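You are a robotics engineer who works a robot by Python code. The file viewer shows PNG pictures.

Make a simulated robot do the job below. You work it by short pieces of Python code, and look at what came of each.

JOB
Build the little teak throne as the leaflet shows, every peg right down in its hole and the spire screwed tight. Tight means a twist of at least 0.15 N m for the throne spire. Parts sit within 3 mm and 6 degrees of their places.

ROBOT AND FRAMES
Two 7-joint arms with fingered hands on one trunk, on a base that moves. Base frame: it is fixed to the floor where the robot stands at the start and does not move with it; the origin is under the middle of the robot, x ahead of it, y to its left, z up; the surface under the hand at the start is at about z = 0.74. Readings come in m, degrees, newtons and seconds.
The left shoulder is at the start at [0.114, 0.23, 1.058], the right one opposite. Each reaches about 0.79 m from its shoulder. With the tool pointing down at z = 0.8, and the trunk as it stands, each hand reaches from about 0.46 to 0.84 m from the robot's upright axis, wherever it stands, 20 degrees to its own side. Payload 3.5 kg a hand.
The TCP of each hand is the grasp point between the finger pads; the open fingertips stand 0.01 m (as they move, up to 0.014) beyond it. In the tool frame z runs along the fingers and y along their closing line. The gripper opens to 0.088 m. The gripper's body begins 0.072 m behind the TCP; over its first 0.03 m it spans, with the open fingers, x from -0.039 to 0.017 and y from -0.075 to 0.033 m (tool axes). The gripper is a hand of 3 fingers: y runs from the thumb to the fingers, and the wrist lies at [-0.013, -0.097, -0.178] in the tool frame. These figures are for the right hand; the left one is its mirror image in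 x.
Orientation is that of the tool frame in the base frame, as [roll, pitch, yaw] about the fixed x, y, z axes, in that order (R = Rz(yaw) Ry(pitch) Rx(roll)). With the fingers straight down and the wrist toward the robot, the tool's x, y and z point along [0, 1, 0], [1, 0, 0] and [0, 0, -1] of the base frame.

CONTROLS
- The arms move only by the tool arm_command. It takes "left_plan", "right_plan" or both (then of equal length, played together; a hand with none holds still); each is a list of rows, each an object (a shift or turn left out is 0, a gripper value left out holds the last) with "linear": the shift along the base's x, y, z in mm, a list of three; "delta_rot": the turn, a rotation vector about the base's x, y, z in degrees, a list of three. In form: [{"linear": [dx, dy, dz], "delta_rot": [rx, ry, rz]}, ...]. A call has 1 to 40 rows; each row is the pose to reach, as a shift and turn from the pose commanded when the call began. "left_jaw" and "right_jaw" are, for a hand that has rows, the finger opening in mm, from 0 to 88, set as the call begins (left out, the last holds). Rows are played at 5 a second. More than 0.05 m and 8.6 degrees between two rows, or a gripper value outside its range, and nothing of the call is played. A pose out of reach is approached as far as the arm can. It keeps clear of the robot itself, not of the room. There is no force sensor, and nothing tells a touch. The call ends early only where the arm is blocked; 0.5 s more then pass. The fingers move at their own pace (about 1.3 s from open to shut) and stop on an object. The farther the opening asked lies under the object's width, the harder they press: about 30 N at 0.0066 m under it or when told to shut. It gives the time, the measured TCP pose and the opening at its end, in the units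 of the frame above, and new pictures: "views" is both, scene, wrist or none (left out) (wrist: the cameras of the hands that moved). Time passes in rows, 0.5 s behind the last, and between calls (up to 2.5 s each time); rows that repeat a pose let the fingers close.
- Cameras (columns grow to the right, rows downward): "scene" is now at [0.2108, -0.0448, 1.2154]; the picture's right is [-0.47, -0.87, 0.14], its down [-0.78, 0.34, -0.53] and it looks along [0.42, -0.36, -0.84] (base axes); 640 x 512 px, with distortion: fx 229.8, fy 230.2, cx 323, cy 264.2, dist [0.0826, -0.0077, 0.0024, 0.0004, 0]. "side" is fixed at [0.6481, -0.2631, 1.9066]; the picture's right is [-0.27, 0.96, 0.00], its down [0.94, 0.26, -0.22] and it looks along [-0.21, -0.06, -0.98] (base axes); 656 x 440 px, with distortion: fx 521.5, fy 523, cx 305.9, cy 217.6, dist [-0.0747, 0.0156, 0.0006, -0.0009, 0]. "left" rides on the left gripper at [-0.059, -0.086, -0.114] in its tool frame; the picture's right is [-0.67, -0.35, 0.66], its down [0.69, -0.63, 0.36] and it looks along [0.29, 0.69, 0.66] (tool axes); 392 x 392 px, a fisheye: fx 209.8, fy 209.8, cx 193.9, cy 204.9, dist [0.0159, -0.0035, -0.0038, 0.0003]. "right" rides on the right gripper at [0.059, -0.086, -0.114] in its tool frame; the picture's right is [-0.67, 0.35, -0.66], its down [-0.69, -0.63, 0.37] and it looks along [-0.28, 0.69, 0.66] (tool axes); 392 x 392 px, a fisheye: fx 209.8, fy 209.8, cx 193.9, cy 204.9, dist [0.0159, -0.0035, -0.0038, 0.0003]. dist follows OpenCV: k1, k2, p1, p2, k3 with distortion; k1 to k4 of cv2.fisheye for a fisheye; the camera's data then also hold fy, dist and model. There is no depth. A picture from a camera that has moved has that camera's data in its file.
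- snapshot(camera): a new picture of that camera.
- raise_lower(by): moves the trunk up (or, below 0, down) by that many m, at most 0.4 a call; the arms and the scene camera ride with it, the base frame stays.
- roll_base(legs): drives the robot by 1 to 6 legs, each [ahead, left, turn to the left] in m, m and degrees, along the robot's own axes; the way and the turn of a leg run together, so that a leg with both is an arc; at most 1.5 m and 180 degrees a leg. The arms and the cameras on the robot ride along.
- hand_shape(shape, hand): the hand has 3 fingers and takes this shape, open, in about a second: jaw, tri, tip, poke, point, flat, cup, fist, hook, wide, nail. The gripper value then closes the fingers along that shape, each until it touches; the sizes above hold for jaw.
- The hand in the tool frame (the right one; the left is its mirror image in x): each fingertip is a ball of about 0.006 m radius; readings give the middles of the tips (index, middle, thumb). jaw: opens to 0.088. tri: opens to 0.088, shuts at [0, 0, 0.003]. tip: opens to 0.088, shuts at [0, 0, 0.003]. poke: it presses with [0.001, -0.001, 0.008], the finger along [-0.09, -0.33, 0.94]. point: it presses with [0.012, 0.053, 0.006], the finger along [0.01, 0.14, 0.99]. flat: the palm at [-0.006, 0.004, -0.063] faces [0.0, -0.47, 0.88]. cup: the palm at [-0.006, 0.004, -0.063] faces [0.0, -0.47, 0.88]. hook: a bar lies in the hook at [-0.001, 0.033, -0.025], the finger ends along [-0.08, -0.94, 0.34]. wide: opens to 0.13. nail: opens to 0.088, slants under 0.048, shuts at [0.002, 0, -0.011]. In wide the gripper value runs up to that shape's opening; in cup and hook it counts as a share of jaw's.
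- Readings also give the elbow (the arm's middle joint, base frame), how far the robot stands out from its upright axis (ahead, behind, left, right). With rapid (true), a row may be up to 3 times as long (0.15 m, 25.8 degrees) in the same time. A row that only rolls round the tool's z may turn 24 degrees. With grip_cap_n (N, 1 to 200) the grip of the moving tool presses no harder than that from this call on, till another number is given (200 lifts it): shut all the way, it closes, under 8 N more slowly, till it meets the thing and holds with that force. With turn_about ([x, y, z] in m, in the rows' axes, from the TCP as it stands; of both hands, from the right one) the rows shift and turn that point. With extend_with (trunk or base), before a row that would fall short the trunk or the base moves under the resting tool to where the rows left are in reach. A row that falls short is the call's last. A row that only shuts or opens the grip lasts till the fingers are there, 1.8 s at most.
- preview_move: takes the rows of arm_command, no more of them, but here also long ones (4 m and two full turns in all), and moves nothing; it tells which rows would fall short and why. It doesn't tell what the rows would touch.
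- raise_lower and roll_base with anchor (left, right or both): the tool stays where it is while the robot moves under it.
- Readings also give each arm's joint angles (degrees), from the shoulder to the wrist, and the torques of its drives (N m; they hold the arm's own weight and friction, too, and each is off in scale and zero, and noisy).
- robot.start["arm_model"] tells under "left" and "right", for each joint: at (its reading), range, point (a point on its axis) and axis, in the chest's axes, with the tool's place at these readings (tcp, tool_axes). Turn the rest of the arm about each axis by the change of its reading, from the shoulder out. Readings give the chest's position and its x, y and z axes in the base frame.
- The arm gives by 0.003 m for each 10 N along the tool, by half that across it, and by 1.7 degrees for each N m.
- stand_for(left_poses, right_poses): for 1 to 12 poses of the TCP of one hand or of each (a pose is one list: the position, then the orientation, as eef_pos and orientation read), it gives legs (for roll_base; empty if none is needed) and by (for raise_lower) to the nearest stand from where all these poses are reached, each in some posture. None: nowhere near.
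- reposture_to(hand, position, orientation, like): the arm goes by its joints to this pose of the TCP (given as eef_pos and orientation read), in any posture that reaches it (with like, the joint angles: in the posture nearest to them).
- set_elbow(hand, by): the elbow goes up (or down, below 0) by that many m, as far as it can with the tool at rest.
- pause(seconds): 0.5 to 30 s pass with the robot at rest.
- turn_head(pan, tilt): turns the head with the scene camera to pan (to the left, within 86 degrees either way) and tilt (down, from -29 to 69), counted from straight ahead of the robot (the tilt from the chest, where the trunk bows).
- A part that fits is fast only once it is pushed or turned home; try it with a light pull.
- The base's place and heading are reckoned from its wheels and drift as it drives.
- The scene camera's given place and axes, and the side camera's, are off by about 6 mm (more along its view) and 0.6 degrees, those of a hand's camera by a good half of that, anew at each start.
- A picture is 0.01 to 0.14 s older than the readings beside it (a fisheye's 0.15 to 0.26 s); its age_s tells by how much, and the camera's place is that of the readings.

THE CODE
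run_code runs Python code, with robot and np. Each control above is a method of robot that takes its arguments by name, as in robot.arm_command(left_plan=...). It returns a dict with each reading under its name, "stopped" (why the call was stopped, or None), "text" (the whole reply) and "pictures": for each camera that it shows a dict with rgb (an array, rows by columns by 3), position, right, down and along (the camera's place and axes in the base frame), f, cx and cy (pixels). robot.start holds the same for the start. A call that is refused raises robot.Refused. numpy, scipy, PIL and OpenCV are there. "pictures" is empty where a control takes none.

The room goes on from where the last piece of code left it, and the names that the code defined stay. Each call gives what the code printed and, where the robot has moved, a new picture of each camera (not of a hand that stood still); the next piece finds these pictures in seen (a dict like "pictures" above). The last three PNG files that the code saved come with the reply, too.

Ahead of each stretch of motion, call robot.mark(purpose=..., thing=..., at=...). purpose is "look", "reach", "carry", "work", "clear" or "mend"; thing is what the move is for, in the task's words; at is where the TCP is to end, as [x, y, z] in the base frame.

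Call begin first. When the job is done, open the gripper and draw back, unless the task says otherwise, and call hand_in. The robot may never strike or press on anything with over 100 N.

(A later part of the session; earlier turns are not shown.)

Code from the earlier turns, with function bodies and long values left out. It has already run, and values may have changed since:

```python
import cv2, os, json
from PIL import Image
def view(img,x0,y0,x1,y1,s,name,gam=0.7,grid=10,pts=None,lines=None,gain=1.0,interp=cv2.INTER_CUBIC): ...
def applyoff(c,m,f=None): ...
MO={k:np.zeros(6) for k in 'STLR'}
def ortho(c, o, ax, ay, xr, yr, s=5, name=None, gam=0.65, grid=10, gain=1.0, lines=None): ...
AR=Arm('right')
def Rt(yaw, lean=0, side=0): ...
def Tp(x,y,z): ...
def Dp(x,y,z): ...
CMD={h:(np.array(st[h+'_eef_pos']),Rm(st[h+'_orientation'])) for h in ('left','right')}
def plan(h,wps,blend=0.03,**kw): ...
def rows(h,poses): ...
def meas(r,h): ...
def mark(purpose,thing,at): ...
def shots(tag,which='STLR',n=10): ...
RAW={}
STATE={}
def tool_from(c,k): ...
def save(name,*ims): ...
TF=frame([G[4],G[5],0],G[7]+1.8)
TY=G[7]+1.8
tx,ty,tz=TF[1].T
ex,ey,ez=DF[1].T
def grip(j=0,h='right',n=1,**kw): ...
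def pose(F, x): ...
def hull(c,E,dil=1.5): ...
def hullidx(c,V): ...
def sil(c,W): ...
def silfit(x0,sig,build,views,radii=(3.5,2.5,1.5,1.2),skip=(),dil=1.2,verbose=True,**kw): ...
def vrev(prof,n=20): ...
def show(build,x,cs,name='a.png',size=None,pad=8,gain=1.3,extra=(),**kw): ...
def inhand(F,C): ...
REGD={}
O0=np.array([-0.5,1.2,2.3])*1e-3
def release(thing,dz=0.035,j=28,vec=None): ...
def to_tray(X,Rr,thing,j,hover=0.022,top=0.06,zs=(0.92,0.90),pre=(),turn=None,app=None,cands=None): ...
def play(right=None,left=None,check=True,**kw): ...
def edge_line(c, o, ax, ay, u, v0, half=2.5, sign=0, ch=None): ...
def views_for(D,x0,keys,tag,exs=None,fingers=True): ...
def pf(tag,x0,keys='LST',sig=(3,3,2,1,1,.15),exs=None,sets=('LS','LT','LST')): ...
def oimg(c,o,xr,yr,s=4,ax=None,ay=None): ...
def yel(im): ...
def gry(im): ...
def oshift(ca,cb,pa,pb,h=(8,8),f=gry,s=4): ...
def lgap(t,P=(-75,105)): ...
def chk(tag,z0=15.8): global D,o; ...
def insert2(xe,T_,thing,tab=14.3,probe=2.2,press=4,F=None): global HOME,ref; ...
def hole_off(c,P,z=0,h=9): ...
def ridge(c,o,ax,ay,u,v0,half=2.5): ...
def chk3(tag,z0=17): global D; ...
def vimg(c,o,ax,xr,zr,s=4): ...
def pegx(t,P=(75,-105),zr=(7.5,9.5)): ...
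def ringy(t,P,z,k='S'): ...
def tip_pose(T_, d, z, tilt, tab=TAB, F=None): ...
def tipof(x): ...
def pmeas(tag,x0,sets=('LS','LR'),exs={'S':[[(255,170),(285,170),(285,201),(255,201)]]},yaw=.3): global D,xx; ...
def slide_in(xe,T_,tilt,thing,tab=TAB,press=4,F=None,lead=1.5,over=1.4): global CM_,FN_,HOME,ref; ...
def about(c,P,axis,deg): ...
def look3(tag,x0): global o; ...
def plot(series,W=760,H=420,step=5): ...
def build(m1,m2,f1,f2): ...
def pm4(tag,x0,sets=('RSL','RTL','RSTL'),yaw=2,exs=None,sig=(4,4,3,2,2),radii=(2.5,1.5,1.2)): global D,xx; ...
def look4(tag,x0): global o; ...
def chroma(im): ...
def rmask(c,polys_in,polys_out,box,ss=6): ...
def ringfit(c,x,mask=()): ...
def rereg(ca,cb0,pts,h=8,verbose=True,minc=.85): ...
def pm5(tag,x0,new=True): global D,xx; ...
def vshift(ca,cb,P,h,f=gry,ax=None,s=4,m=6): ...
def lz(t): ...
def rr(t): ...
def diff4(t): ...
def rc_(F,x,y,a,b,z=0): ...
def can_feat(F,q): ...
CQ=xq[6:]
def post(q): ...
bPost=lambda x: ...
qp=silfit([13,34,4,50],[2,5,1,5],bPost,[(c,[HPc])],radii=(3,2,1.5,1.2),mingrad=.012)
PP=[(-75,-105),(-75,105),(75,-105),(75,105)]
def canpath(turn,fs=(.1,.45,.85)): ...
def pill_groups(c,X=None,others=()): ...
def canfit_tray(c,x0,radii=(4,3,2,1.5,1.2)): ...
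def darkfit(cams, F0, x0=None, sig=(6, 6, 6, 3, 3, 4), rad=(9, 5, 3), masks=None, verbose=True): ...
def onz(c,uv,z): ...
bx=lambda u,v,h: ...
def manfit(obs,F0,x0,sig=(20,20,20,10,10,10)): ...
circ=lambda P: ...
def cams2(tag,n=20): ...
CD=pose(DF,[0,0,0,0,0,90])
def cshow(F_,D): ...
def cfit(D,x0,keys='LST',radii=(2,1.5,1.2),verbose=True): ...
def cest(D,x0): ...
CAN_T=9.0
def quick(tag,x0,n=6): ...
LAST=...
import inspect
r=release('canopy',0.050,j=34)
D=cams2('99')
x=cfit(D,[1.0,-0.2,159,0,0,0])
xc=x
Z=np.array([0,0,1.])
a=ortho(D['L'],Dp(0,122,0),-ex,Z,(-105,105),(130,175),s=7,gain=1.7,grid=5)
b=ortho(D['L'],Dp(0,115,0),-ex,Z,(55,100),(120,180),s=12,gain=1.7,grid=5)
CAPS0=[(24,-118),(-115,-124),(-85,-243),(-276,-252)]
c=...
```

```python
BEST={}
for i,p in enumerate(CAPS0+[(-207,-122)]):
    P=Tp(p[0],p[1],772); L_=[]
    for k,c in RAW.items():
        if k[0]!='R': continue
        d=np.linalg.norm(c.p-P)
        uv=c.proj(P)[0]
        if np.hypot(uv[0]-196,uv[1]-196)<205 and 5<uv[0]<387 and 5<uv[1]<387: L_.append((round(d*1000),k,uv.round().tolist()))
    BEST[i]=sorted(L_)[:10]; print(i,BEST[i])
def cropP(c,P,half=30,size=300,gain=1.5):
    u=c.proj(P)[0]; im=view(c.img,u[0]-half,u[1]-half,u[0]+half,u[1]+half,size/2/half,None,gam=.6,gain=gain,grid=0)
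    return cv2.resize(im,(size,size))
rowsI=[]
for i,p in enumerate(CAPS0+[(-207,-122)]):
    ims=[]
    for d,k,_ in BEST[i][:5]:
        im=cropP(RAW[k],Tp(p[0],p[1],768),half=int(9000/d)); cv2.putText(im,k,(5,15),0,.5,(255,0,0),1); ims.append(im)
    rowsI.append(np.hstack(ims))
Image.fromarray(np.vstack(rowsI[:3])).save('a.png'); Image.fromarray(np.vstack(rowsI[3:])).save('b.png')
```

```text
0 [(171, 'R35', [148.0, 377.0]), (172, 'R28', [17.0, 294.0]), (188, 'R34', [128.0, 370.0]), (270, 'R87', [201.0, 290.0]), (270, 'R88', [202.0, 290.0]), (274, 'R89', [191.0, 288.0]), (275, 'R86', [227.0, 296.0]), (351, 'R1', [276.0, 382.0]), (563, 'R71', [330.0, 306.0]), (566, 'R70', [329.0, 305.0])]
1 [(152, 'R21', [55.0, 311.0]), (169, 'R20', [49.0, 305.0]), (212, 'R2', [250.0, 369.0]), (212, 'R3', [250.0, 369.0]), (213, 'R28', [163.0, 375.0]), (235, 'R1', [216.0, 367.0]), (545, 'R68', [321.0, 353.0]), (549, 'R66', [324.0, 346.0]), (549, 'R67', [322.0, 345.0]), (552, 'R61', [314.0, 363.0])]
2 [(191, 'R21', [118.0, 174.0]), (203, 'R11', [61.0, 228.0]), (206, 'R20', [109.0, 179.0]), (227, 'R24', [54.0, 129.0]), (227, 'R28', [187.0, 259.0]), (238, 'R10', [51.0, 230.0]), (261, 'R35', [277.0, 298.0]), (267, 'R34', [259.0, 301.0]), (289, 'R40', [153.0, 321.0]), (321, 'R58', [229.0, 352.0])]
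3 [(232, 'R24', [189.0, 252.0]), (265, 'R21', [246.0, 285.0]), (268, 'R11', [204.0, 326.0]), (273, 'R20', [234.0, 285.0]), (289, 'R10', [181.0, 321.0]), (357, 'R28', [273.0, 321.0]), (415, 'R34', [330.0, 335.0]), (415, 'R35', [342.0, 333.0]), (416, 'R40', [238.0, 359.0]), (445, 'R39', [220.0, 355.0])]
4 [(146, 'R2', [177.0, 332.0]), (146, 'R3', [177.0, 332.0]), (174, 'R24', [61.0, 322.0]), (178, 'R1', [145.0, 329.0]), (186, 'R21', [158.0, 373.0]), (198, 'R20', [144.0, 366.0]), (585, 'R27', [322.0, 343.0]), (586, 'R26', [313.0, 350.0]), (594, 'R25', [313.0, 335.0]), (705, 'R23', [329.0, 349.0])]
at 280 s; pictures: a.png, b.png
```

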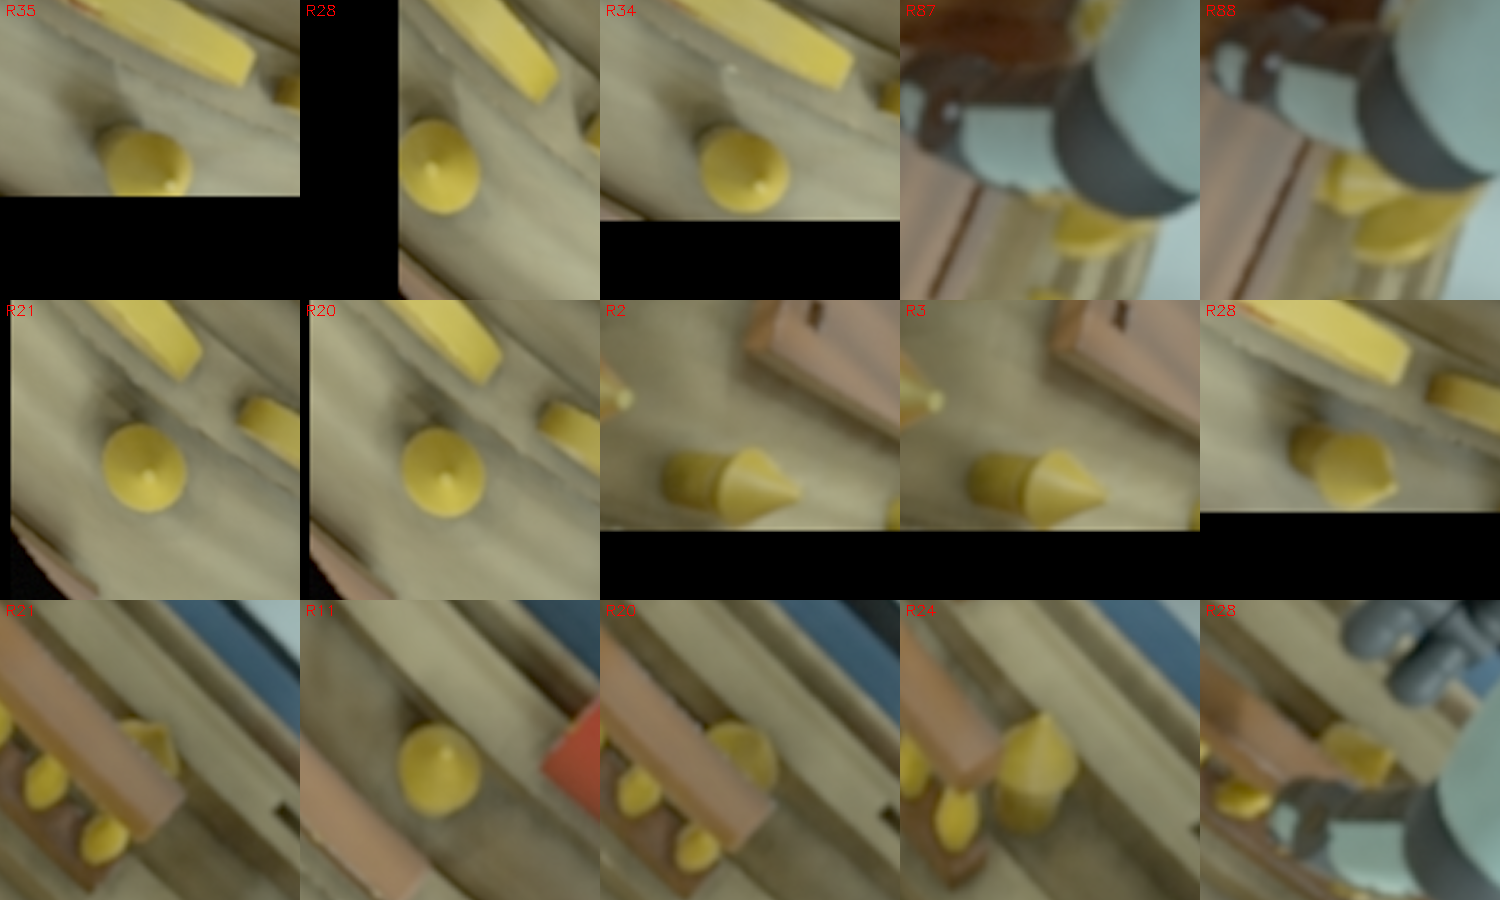

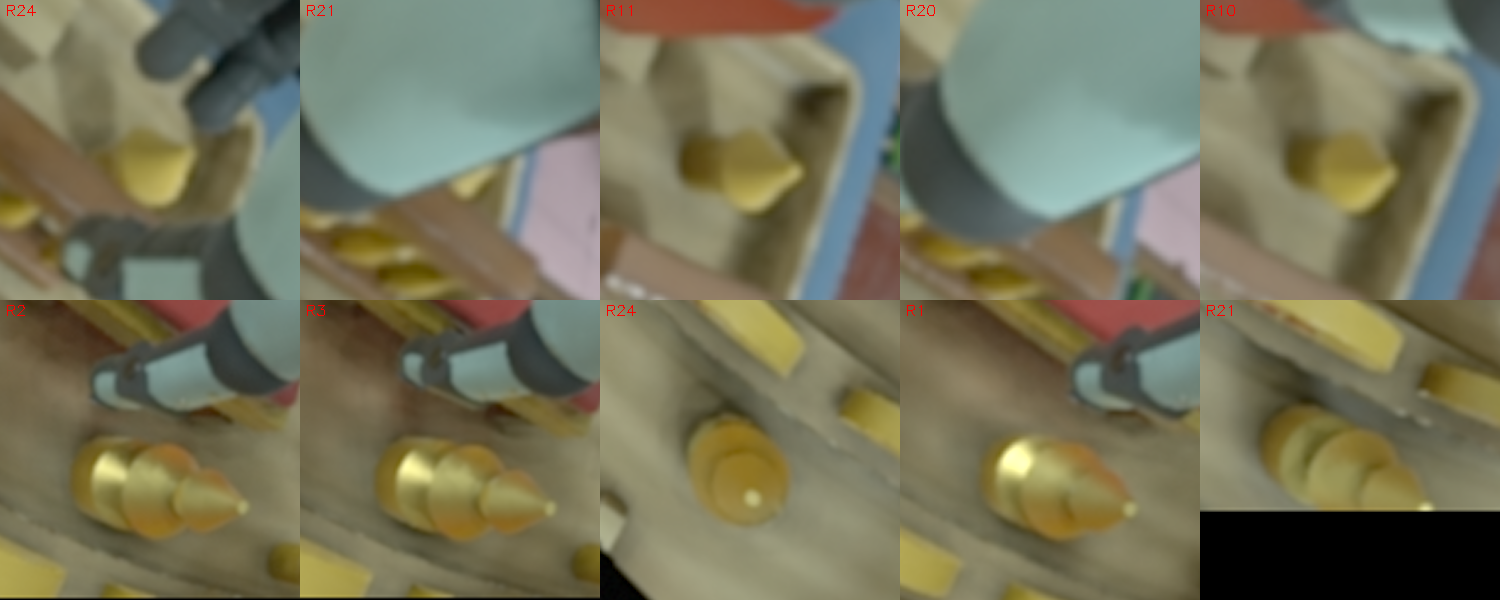

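```python
print([k for k in REGD.keys()][:200])
cam=lambda k: applyoff(RAW[k],MO[k[0]])
def capparts(q):
    r1,h1,r2,z2,z3=q
    return [vrev([(r1,0),(r1,h1)],24),vrev([(r1*.8,h1),(r2,z2),(0.8,z3)],24)]
def bcap(x): return (Tp(x[0],x[1],x[2]),TF[1]),capparts(x[3:8])
vs=[(cam(k),[]) for k in ('R2','R21','R28','R1')]
x=silfit([-113,-124,749,7.5,17,10,22,37],[5,5,3,3,6,3,6,6],bcap,vs)
show(bcap,x,[v[0] for v in vs]+[D['S']],size=310,gain=1.5)
im=np.array(Image.open('a.png'))
show(bcap,x,[v[0] for v in vs]+[D['S']],size=310,gain=1.5,draw=False)
Image.fromarray(np.vstack([im,np.array(Image.open('a.png'))])).save('a.png')
```

```text
['R13', 'L13', 'S13', 'T13', 'R14', 'L14', 'S14', 'T14', 'R15', 'L15', 'S15', 'T15', 'R16', 'L16', 'S16', 'T16', 'R17', 'L17', 'S17', 'T17', 'R18', 'L18', 'S18', 'T18', 'R19', 'L19', 'S19', 'T19', 'R22', 'L22', 'S22', 'T22', 'R23', 'L23', 'R25', 'L25', 'S25', 'T25', 'R26', 'L26', 'T26', 'R27', 'L27', 'T27', 'R29', 'L29', 'S29', 'T29', 'R30', 'L30', 'S30', 'R31', 'L31', 'S31', 'R32', 'L32', 'S32', 'R33', 'L33', 'S33', 'R36', 'L36', 'S36', 'T36', 'R37', 'L37', 'S37', 'T37', 'R38', 'L38', 'S38', 'T38', 'R41', 'L41', 'S41', 'R42', 'L42', 'S42', 'T42', 'R43', 'L43', 'S43', 'T43', 'R45', 'L45', 'S45', 'R46', 'L46', 'S46', 'T46', 'L47', 'R47', 'S47', 'L48', 'R48', 'S48', 'L49', 'R49', 'S49', 'T49', 'L50', 'R50', 'S50', 'T50', 'R51', 'L51', 'S51', 'T51', 'R52', 'L52', 'S52', 'T52', 'R53', 'L53', 'S53', 'T53', 'R54', 'L54', 'S54', 'T54', 'R55', 'L55', 'S55', 'T55', 'R60', 'L60', 'S60', 'T60', 'R61', 'L61', 'S61', 'T61', 'R62', 'L62', 'S62', 'T62', 'R63', 'L63', 'S63', 'T63', 'R64', 'L64', 'S64', 'T64', 'R65', 'L65', 'S65', 'T65', 'R66', 'L66', 'S66', 'T66', 'R67', 'L67', 'S67', 'T67', 'R68', 'L68', 'S68', 'T68', 'R69', 'L69', 'S69', 'T69', 'R70', 'L70',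 'S70', 'T70', 'R71', 'L71', 'S71', 'T71', 'R72', 'L72', 'S72', 'T72', 'R77', 'L77', 'S77', 'T77', 'R78', 'L78', 'S78', 'T78', 'R79', 'L79', 'S79', 'T79', 'R80', 'L80', 'S80', 'T80', 'R81', 'L81', 'S81', 'T81', 'R82', 'L82', 'S82', 'T82']
fit [-115.11 -126.21  744.38    8.26   16.86   10.66   19.4    38.22]
at 280 s; pictures: a.png
```

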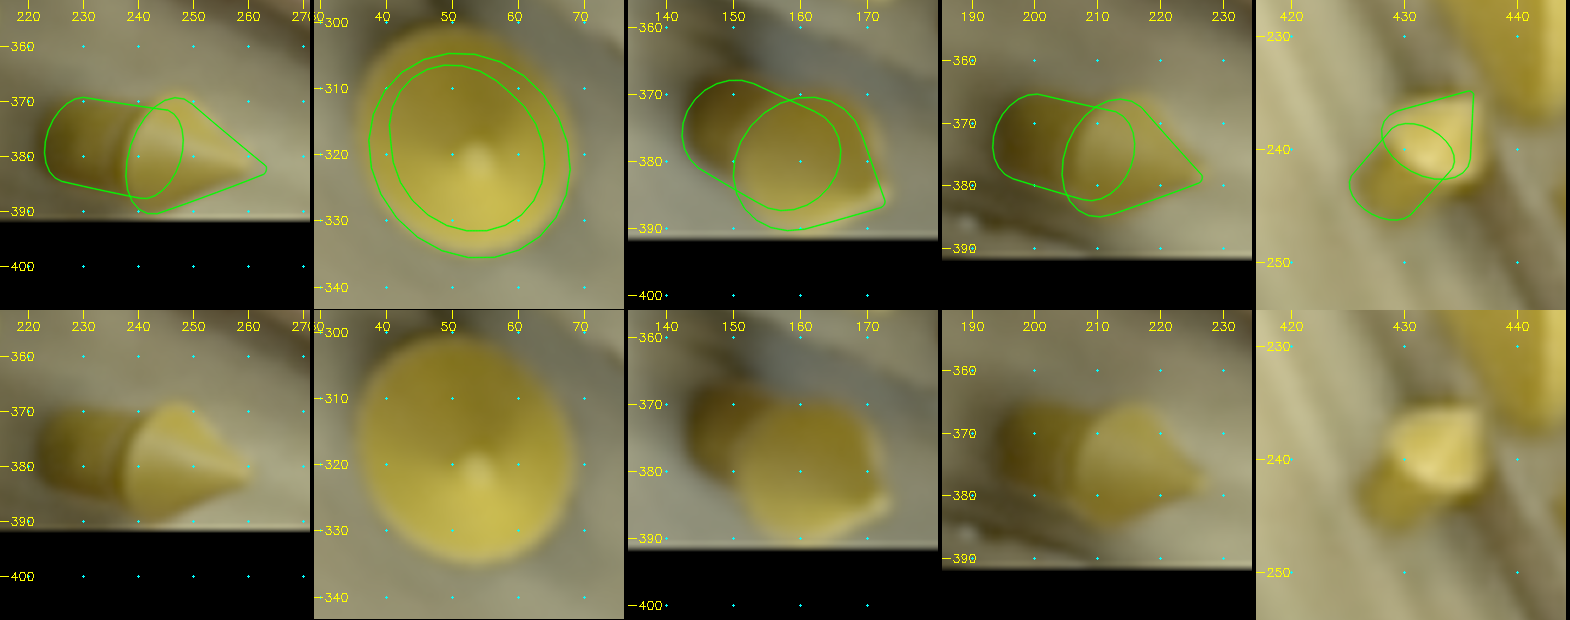

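```python
L_=[]
for t,(r_,cm) in STATE.items():
    if 'L'+t not in RAW: continue
    p,Rr=meas(r_,'right'); c=RAW['L'+t]; d=p-c.p; n=np.linalg.norm(d); 
    cs=abs((Rr.T@d/n)[0]); uv=c.proj(p)[0]
    op=[k for k in r_ if 'right' in k and ('open' in k or 'width' in k or 'grip' in k)]
    if n<0.4 and 20<uv[0]<370 and 20<uv[1]<370: L_.append((round(cs,2),t,round(n*1000),[r_[k] for k in op]))
print(sorted(L_,reverse=True)[:30])
```

```text
[(np.float64(0.94), '27', 375, [0.0065]), (np.float64(0.94), '13', 325, [0.003]), (np.float64(0.93), '14', 326, [0.0028]), (np.float64(0.92), '22', 249, [0.0075]), (np.float64(0.92), '16', 323, [0.0029]), (np.float64(0.92), '15', 324, [0.0029]), (np.float64(0.91), '19', 328, [0.0025]), (np.float64(0.91), '18', 328, [0.003]), (np.float64(0.91), '17', 327, [0.0031]), (np.float64(0.9), '12', 323, [0.003]), (np.float64(0.89), '4', 317, [0.0418]), (np.float64(0.88), '23', 255, [0.0072]), (np.float64(0.86), '5', 319, [0.0417]), (np.float64(0.85), '9', 319, [0.0414]), (np.float64(0.85), '8', 320, [0.0413]), (np.float64(0.85), '7', 319, [0.0414]), (np.float64(0.85), '6', 320, [0.0414]), (np.float64(0.82), '41', 231, [0.0141]), (np.float64(0.77), '43', 228, [0.014]), (np.float64(0.76), '42', 226, [0.0141]), (np.float64(0.27), '32', 222, [0.0076]), (np.float64(0.26), '29', 210, [0.0074]), (np.float64(0.24), '33', 228, [0.0077]), (np.float64(0.22), '30', 218, [0.0074]), (np.float64(0.21), '31', 220, [0.0076]), (np.float64(0.14), '98', 317, [0.0074]), (np.float64(0.1), '97', 309, [0.0095]), (np.float64(0.1), '95', 307, [0.0088]), (np.float64(0.09), '91', 303, [0.0092]), (np.float64(0.09), '90', 303, [0.0092])]
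at 280 s; pictures: none, as the robot has not moved
```

```python
ims=[]
for t in ('22','41','43'):
    r_,cm=STATE[t]; p,Rr=meas(r_,'right'); c=REGD['L'+t][1] if 'L'+t in REGD else cam('L'+t)
    tips=np.array(r_['right_fingertips']); print(t,(tips*1000).round(1).tolist())
    ims.append(ortho(c,p,Rr[:,1],-Rr[:,2],(-45,55),(-20,70),s=5,gain=1.6,grid=10))
save('a.png',*ims)
print(LAST['text'])
```

```text
22 [[5.5, 5.6, 2.6], [-8.7, 7.5, 3.5], [-0.4, -12.7, 1.7]]
41 [[4.9, 13.5, 3.5], [-10.9, 12.5, 3.2], [1.1, -14.5, 2.1]]
43 [[4.9, 13.5, 3.5], [-9.1, 14.4, 3.4], [-0.1, -14.0, 1.9]]
time: 280.2
left_eef_pos: [0.6298, 0.2011, 0.9713]
left_orientation: [179.7, 0.0, 7.4]
left_gripper_width: 0.0102
left_shape: jaw
left_fingertips: [[-0.0052, 0.0102, 0.0045], [0.0089, 0.0112, 0.0033], [0.0005, -0.0119, 0.0015]]
left_joint angles: [90.8, 55.8, -39.7, 66.6, 142.1, -110.4, -13.4]
left_joint torques: [15.16, 5.36, 4.87, 1.84, 0.3, 0.3, 0.06]
left_elbow: [0.3774, 0.3925, 1.0397]
right_eef_pos: [0.4947, -0.005, 1.0064]
right_orientation: [178.9, 38.3, 158.5]
right_gripper_width: 0.0346
right_shape: jaw
right_fingertips: [[0.005, 0.0227, 0.0031], [-0.0093, 0.0223, 0.003], [-0.0002, -0.0237, 0.0016]]
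right_joint angles: [129.8, 57.2, -83.5, 127.3, 85.0, -74.9, 51.6]
right_joint torques: [10.65, 2.51, 5.06, -2.41, -0.56, -0.08, 0.03]
right_elbow: [0.3586, -0.3437, 1.2005]
right joints allow a turn about the tool's z of: [80.0, -110.0]
trunk travel left (down, up): [-0.124, 0.331]
robot x, y, heading: [0.0011, 0.001, -0.2]
stands out: [0.683, 0.237, 0.467, 0.407]
chest position: [0.0603, 0.0005, 1.0365]
chest axes: [[0.9578, -0.0002, -0.2873], [0.0, 1.0, -0.0006], [0.2873, 0.0006, 0.9578]]
head pan, tilt: [-29.4, 43.1]
at 280 s; pictures: a.png
```

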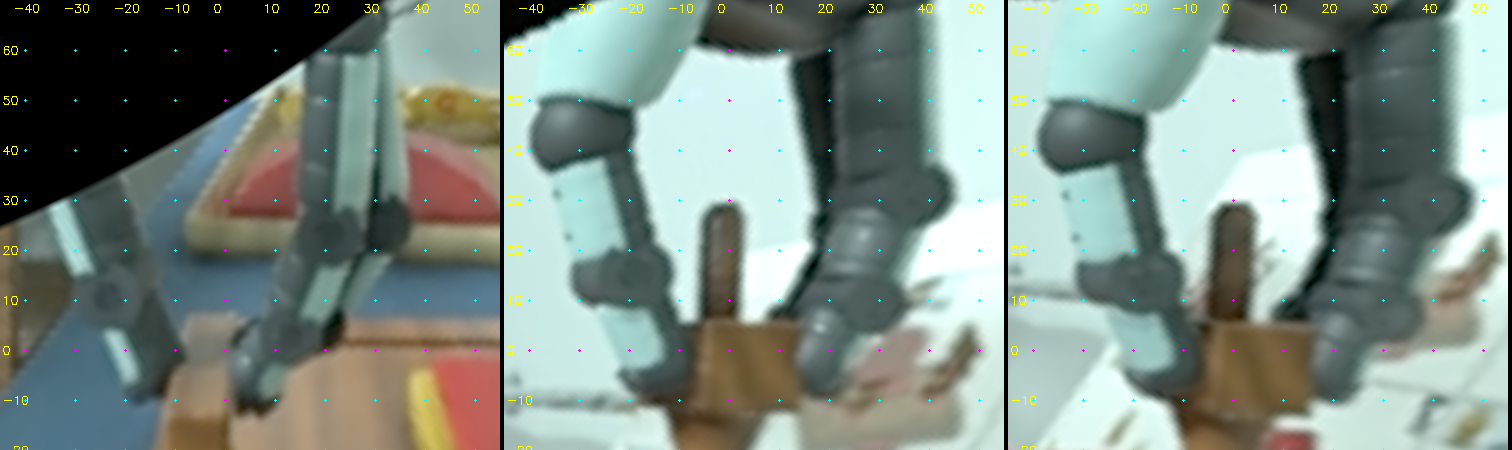

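```python
Tm=D['T']; Sm=D['S']
a=ortho(Tm,Tp(0,0,762.7),tx,ty,(-310,130),(-300,-80),s=3.5,gain=1.3,grid=10)
b=ortho(Sm,Tp(0,0,762.7),tx,ty,(-310,130),(-300,-80),s=3.5,gain=1.3,grid=10)
save('a.png',a); save('b.png',b)
ims=[ortho(cam(k),Tp(0,0,762.7),tx,ty,(-130,-40),(-290,-195),s=5.5,gain=1.5,grid=10) for k in ('R11','R10','R24')]
save('c.png',*ims)
```

```text
at 280 s; pictures: a.png, b.png, c.png
```

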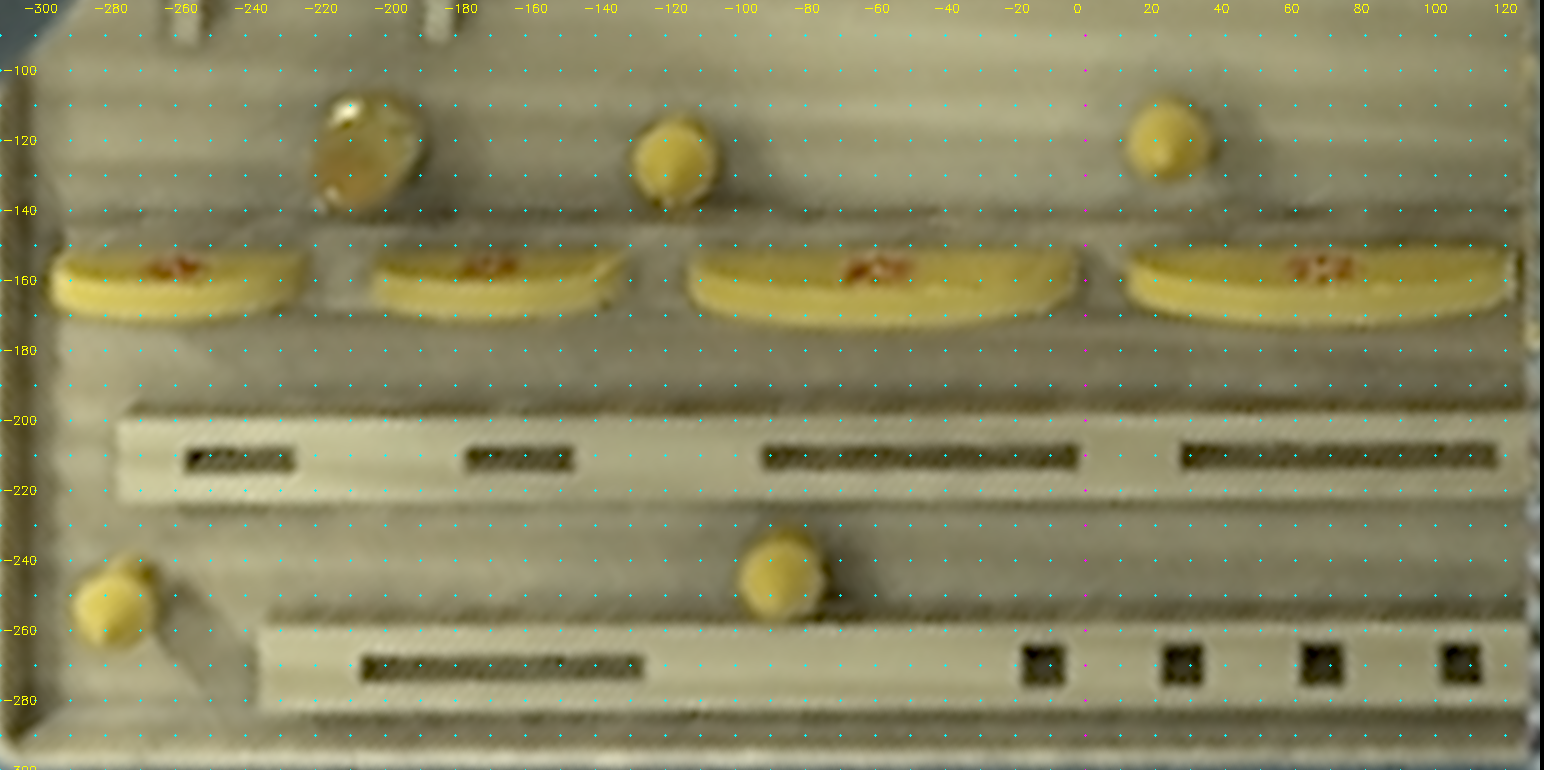

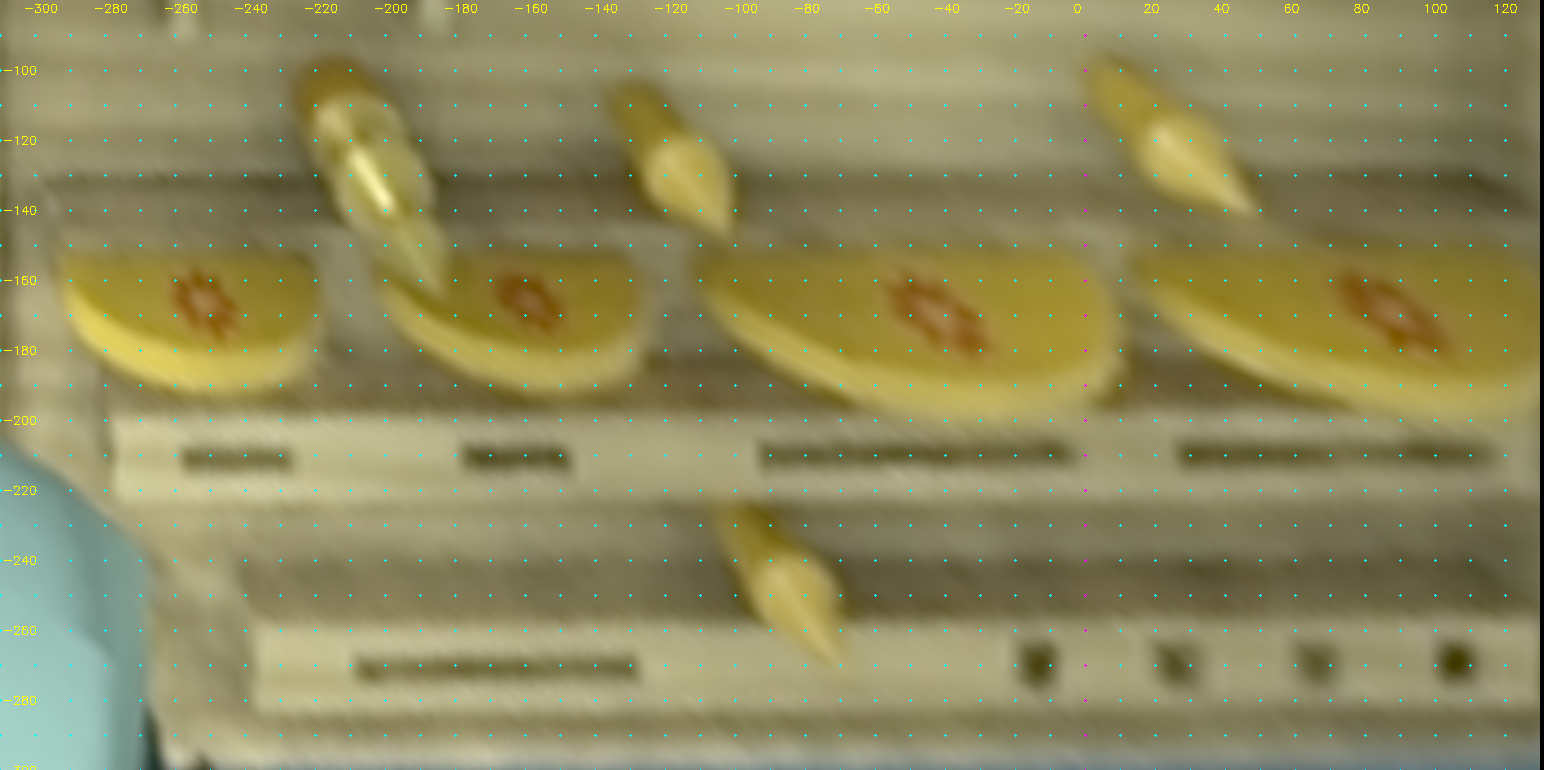

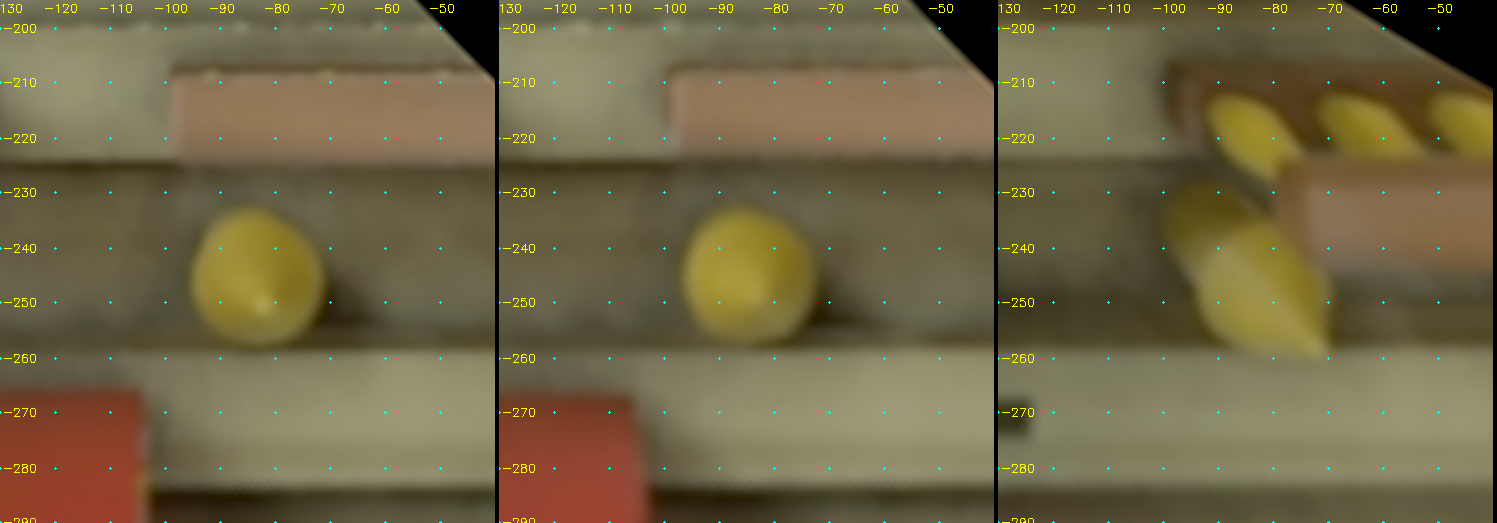

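```python
CP=np.array([8.0,17.5,10.8,20.5,37.5])
def capP(q=None):
    r1,h1,r2,z2,z3=CP if q is None else q
    return [vrev([(r1,0),(r1,h1)],24),vrev([(r1,h1),(r2,z2),(1.0,z3)],24)]
for i,ks in ((0,['R34','R28']),(1,['R2','R21','R28','R1']),(2,['R11','R24','R10']),(3,['R11','R10','R24'])):
    vs=[(cam(k),[]) for k in ks]
    x=silfit([CAPS0[i][0]+1,CAPS0[i][1],746,*CP],[5,5,3,.3,1,.3,1,1],lambda x:((Tp(*x[:3]),TF[1]),capP(x[3:])),vs,verbose=False)
    vs2=[(Tm,[])]+([(Sm,[])] if i<3 else [])
    x2=silfit([CAPS0[i][0],CAPS0[i][1],747,*CP],[5,5,3,.3,1,.3,1,1],lambda x:((Tp(*x[:3]),TF[1]),capP(x[3:])),vs2,radii=(2,1.5,1.2),verbose=False)
    print(i,x.round(1),x2.round(1))
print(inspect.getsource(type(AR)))
```

```text
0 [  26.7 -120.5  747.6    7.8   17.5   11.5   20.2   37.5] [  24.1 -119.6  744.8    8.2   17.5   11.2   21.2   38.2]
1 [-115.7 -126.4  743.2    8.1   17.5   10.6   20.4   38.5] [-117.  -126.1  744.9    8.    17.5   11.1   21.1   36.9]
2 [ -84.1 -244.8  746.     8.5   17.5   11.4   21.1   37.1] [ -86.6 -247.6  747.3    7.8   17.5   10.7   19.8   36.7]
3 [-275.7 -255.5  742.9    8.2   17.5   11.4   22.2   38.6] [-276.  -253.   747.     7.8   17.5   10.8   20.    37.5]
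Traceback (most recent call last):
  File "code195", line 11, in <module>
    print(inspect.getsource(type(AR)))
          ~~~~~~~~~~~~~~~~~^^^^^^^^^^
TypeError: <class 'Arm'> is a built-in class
at 280 s; pictures: none, as the robot has not moved
```

```python
def pvtxt(wps,h='right'):
    try: return robot.preview_move(**{h+'_plan':rows(h,wps)})['text'].split('\n')[0]
    except robot.Refused as e: return 'REF '+str(e)[:60]
CAPS=[(25.5,-120),(-115.5,-126),(-85,-244.5),(-275.5,-253)]
names=['FR','FL','BR','BL']
for side in (0,-15):
  for n,p in zip(names,PP):
    s=''
    for yaw in range(-40,111,10):
        Rr=Rt(yaw,0,side); P=Dp(p[0],p[1],171)
        t=pvtxt([(Dp(p[0],p[1],230),Rr),(P,Rr)]); s+=' %d:%s'%(yaw,'ok' if t.startswith('every') else '--')
    print(side,n,s)
for i,p in enumerate(CAPS):
    s=''
    for yaw in range(-130,91,15):
        Rr=Rt(yaw); P=Tp(p[0],p[1],759)
        t=pvtxt([(np.array([.49,-.25,1.0]),Rt((yaw+67)/2,0,-10)),(P+[0,0,.1],Rr),(P,Rr)]); s+=' %d:%s'%(yaw,'ok' if t.startswith('every') else '--')
    print(i,s)
print(pvtxt([(Dp(-75,-105,230),Rt(10)),(Dp(-75,-105,171),Rt(10))]))
```

```text
0 FR  -40:ok -30:ok -20:ok -10:ok 0:ok 10:ok 20:ok 30:ok 40:ok 50:ok 60:ok 70:ok 80:ok 90:ok 100:ok 110:ok
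0 FL  -40:ok -30:ok -20:ok -10:ok 0:ok 10:ok 20:ok 30:ok 40:ok 50:ok 60:ok 70:ok 80:ok 90:ok 100:ok 110:ok
0 BR  -40:ok -30:ok -20:ok -10:ok 0:ok 10:ok 20:ok 30:ok 40:ok 50:ok 60:ok 70:ok 80:ok 90:ok 100:ok 110:ok
0 BL  -40:ok -30:ok -20:ok -10:ok 0:ok 10:ok 20:ok 30:ok 40:ok 50:ok 60:ok 70:ok 80:ok 90:ok 100:ok 110:ok
-15 FR  -40:ok -30:ok -20:ok -10:ok 0:ok 10:ok 20:ok 30:-- 40:-- 50:-- 60:-- 70:ok 80:ok 90:ok 100:ok 110:ok
-15 FL  -40:-- -30:-- -20:-- -10:ok 0:ok 10:ok 20:ok 30:ok 40:ok 50:ok 60:ok 70:ok 80:ok 90:ok 100:ok 110:ok
-15 BR  -40:ok -30:ok -20:ok -10:ok 0:ok 10:ok 20:ok 30:ok 40:ok 50:ok 60:ok 70:ok 80:ok 90:ok 100:ok 110:ok
-15 BL  -40:-- -30:-- -20:ok -10:ok 0:ok 10:ok 20:ok 30:ok 40:ok 50:ok 60:ok 70:ok 80:ok 90:ok 100:ok 110:ok
0  -130:-- -115:-- -100:ok -85:ok -70:ok -55:ok -40:ok -25:ok -10:ok 5:ok 20:ok 35:ok 50:ok 65:ok 80:--
1  -130:-- -115:-- -100:ok -85:ok -70:ok -55:ok -40:ok -25:ok -10:ok 5:ok 20:ok 35:ok 50:ok 65:ok 80:ok
2  -130:-- -115:-- -100:ok -85:ok -70:ok -55:ok -40:ok -25:ok -10:ok 5:ok 20:ok 35:ok 50:ok 65:ok 80:--
3  -130:-- -115:-- -100:-- -85:-- -70:-- -55:ok -40:ok -25:ok -10:ok 5:ok 20:ok 35:ok 50:ok 65:-- 80:--
every row is in reach
at 280 s; pictures: scene, side
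```

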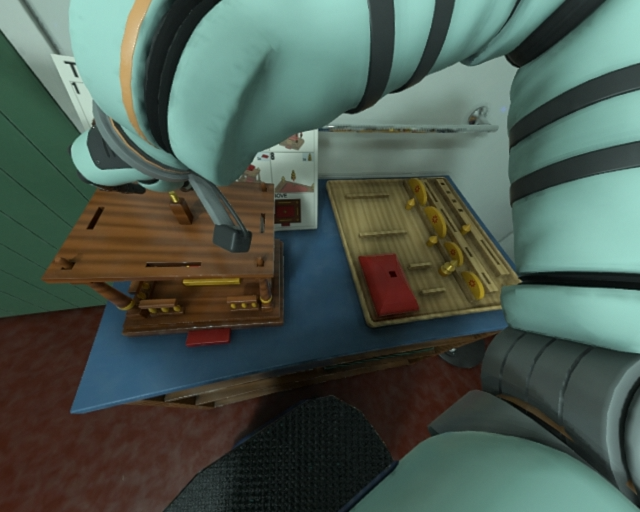

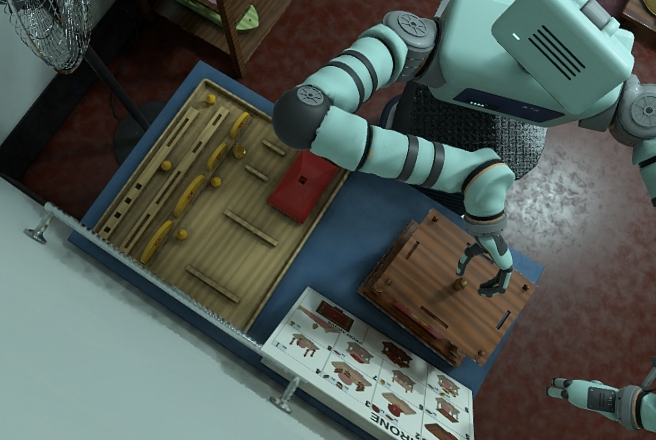

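```python
ZCAP=746.0; CP=np.array([8.0,17.5,11.1,20.8,37.5]); GZ=13.2
def cap_grasp(i,yaw):
    Rr=Rt(yaw); return Tp(CAPS[i][0],CAPS[i][1],ZCAP+GZ)-Rr@np.array([-2,0,0])/1000,Rr
X,Rr=cap_grasp(0,TY)
c0=CMD['right']
r=to_tray(X,Rr,'gold cap',36,hover=0.016,top=0.07,zs=(1.01,0.93),pre=[(c0[0]+[0.002,-0.012,0.022],c0[1])],cands=[((.49,-.25),(.49,-.50),.4,.9),((.49,-.25),(.47,-.50),.25,.7)])
C=shots('100','STR',12)
def bcap(x): return (Tp(*x[:3]),TF[1]),capP()
show(bcap,[*CAPS[0],ZCAP],[C['R'],C['S']],size=700,gain=1.4,pad=25)
```

```text
t=285.4 right pos [ 0.5262 -0.5791  0.7763] err [0.2 1.6 3.4] rot [-0.06 -0.19 -0.24] w 35.7 tq [6.45, 3.62, 5.04, -2.05, -0.1, 0.42, -0.03] stop None
20 [98.8, 104.0, -116.3, 90.0, 90.5, -24.7, 41.8]
at 285 s; pictures: scene, right, side, a.png
```

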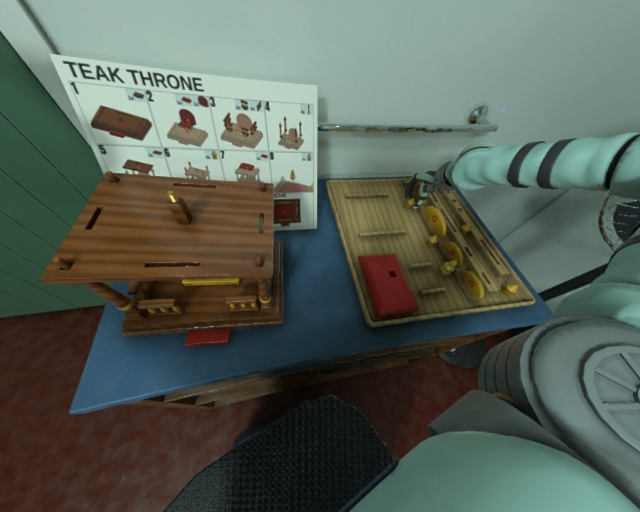

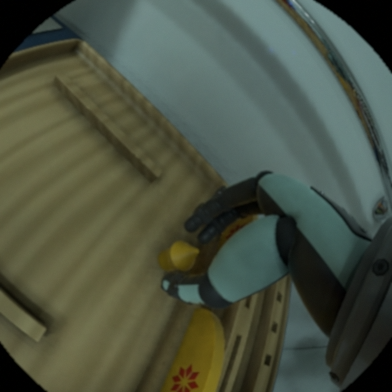

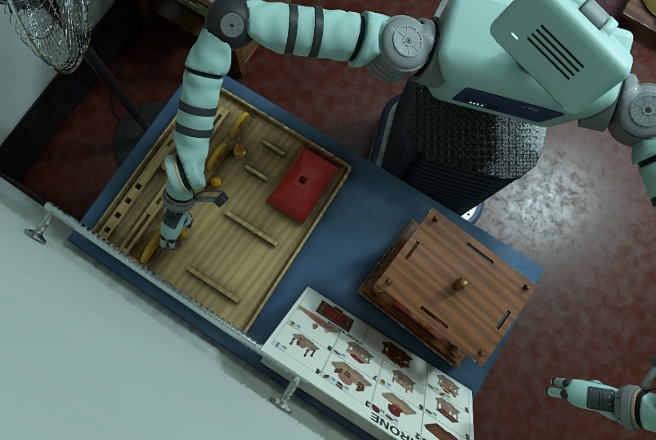

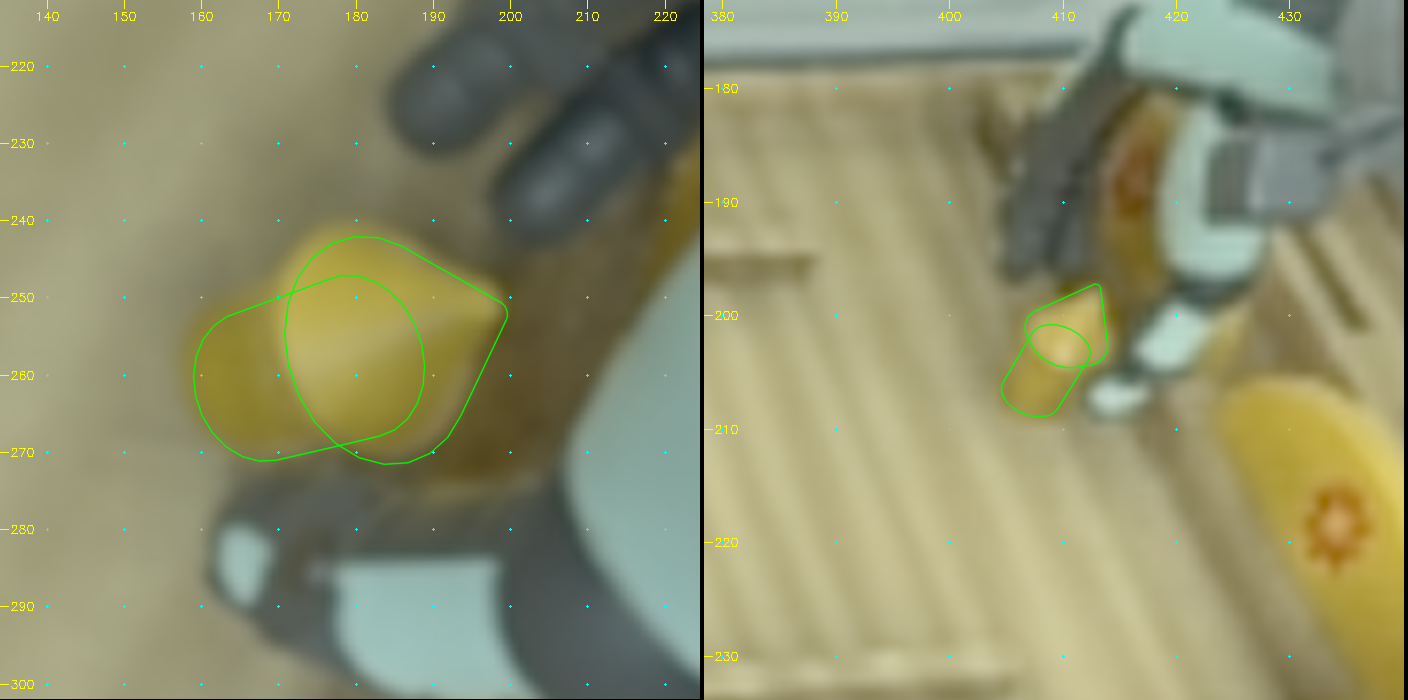

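```python
D100=cams2('100',30); C=D100
xc=cfit(D100,xc) 
bq=lambda x:((Tp(*x[:3]),TF[1]),capP(x[3:]))
x=silfit([26.5,-120,746,*CP],[4,4,1.5,.5,2,.5,2,2],bq,[(C['R'],[])],radii=(3,2,1.5,1.2))
x3=silfit([26.5,-120,746,*CP],[4,4,3,.5,2,.5,2,2],bq,[(C['R'],[]),(cam('R34'),[]),(cam('R28'),[])],radii=(3,2,1.5,1.2))
print((inhand(bq(x)[0],C)[0]*1000).round(1),(inhand(bq(x3)[0],C)[0]*1000).round(1))
show(bq,x,[C['R']],size=750,gain=1.7,pad=8); a=np.array(Image.open('a.png')); show(bq,x,[C['R']],size=750,gain=1.7,pad=8,draw=False); save('a.png',a,np.array(Image.open('a.png')))
```

```text
L 14 [-0.76  1.37 -0.27 -0.08 -0.13 -0.08] 0.07
S 12 [-0.93  0.12  0.03  0.02 -0.1   0.03] 0.1
LST [  0.29   0.02 158.88  -0.24   0.04   0.01] holes-pins [[0.0, 0.3, -23.6], [0.0, 0.3, -23.7], [0.0, 0.3, -22.9], [0.0, 0.3, -23.1]]
fit [  25.75 -118.84  746.46    8.65   17.5    11.45   20.74   37.29]
fit [  27.   -119.94  744.32    8.84   17.5    11.76   20.85   37.72]
[-1.8  0.7 28.5] [-2.9  1.9 30.7]
at 285 s; pictures: a.png
```

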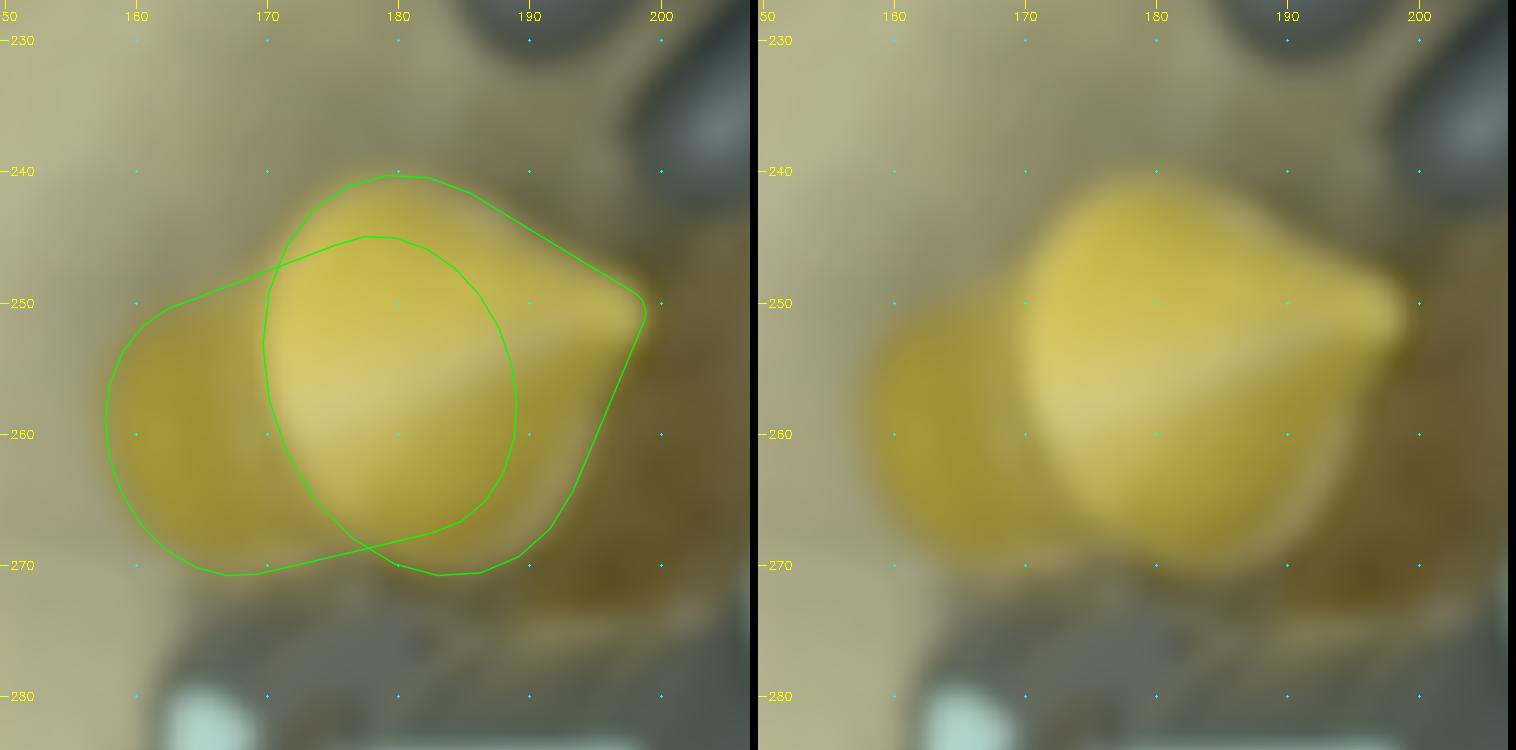

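```python
CP=np.array([8.6,17.5,11.4,20.8,37.4])
def descend(ih,want,thing,v=0.008):
    Rr=CMD['right'][1]; d=Rr@((np.array(ih)-np.array(want))/1000); w=(CMD['right'][0]+d,Rr); mark('reach',thing,w[0]+O0)
    return play(right=plan('right',[w],v=v,v1=.15))
descend((-2.2,1.1,29.3),(-2,0.2,13.4),'gold cap')
r=grip(0,grip_cap_n=8)
C=shots('101','STR',12)
bt=lambda x:(pose((Tp(0,0,0),TF[1]),np.r_[x[:5],0]),capP())
def tipmask(c,r,h='right',rad=6.8):
    p,Rr=tool_from(c.nom,'R'); T_=np.array(r[h+'_fingertips']); out=[]
    for t,d in zip(T_,[(0.05,.45,-.89),(-.05,.45,-.89),(0,-.33,-.94)]):
        pts=[]
        for s,rr in ((0,rad),(14,rad+1.8),(35,rad+2.5)):
            cc=t*1000+np.array(d)*s; pts.append(cc+rr*SPH)
        out.append(p+(np.vstack(pts)/1000)@Rr.T)
    return out
g=np.random.RandomState(0).randn(150,3); SPH=g/np.linalg.norm(g,axis=1)[:,None]
fm=tipmask(C['R'],LAST)
MKr=[hull(C['R'],[fm[2][np.r_[hullidx(C['R'],fm[2]),hullidx(C['R'],fm[2])[0]]]],1.0)]
x=silfit([26,-119.5,746,0,0],[3,3,1.5,4,4],bt,[(C['R'],MKr)],radii=(3,2,1.5,1.2))
IH=inhand(bt(x)[0],C); print((IH[0]*1000).round(1),IH[1][:,2].round(3))
show(bt,x,[C['R']],size=750,gain=1.7,pad=16,extra=sil(C['R'],fm)); a=np.array(Image.open('a.png')); show(bt,x,[C['R']],size=750,gain=1.7,pad=16,draw=False); save('a.png',a,np.array(Image.open('a.png')))
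```

```text
t=287.1 right pos [ 0.5278 -0.58    0.7594] err [1.  1.2 2.4] rot [-0.03 -0.1  -0.24] w 35.7 tq [6.92, 3.97, 4.93, -2.31, -0.11, 0.28, 0.0] stop None
t=288.6 right pos [ 0.5278 -0.5801  0.7594] err [1.  1.1 2.4] rot [-0.03 -0.1  -0.24] w 10.1 tq [6.82, 4.01, 4.86, -2.2, -0.12, 0.34, 0.0] stop None
tips [[3.8, 6.4, 2.7], [-9.4, 11.9, 2.3], [-0.2, -12.9, 2.2]]
fit [  25.63 -120.79  744.65   -0.39    0.38]
[-3.5 -0.1 13.9] [ 0.008  0.009 -1.   ]
at 289 s; pictures: scene, right, side, a.png
```

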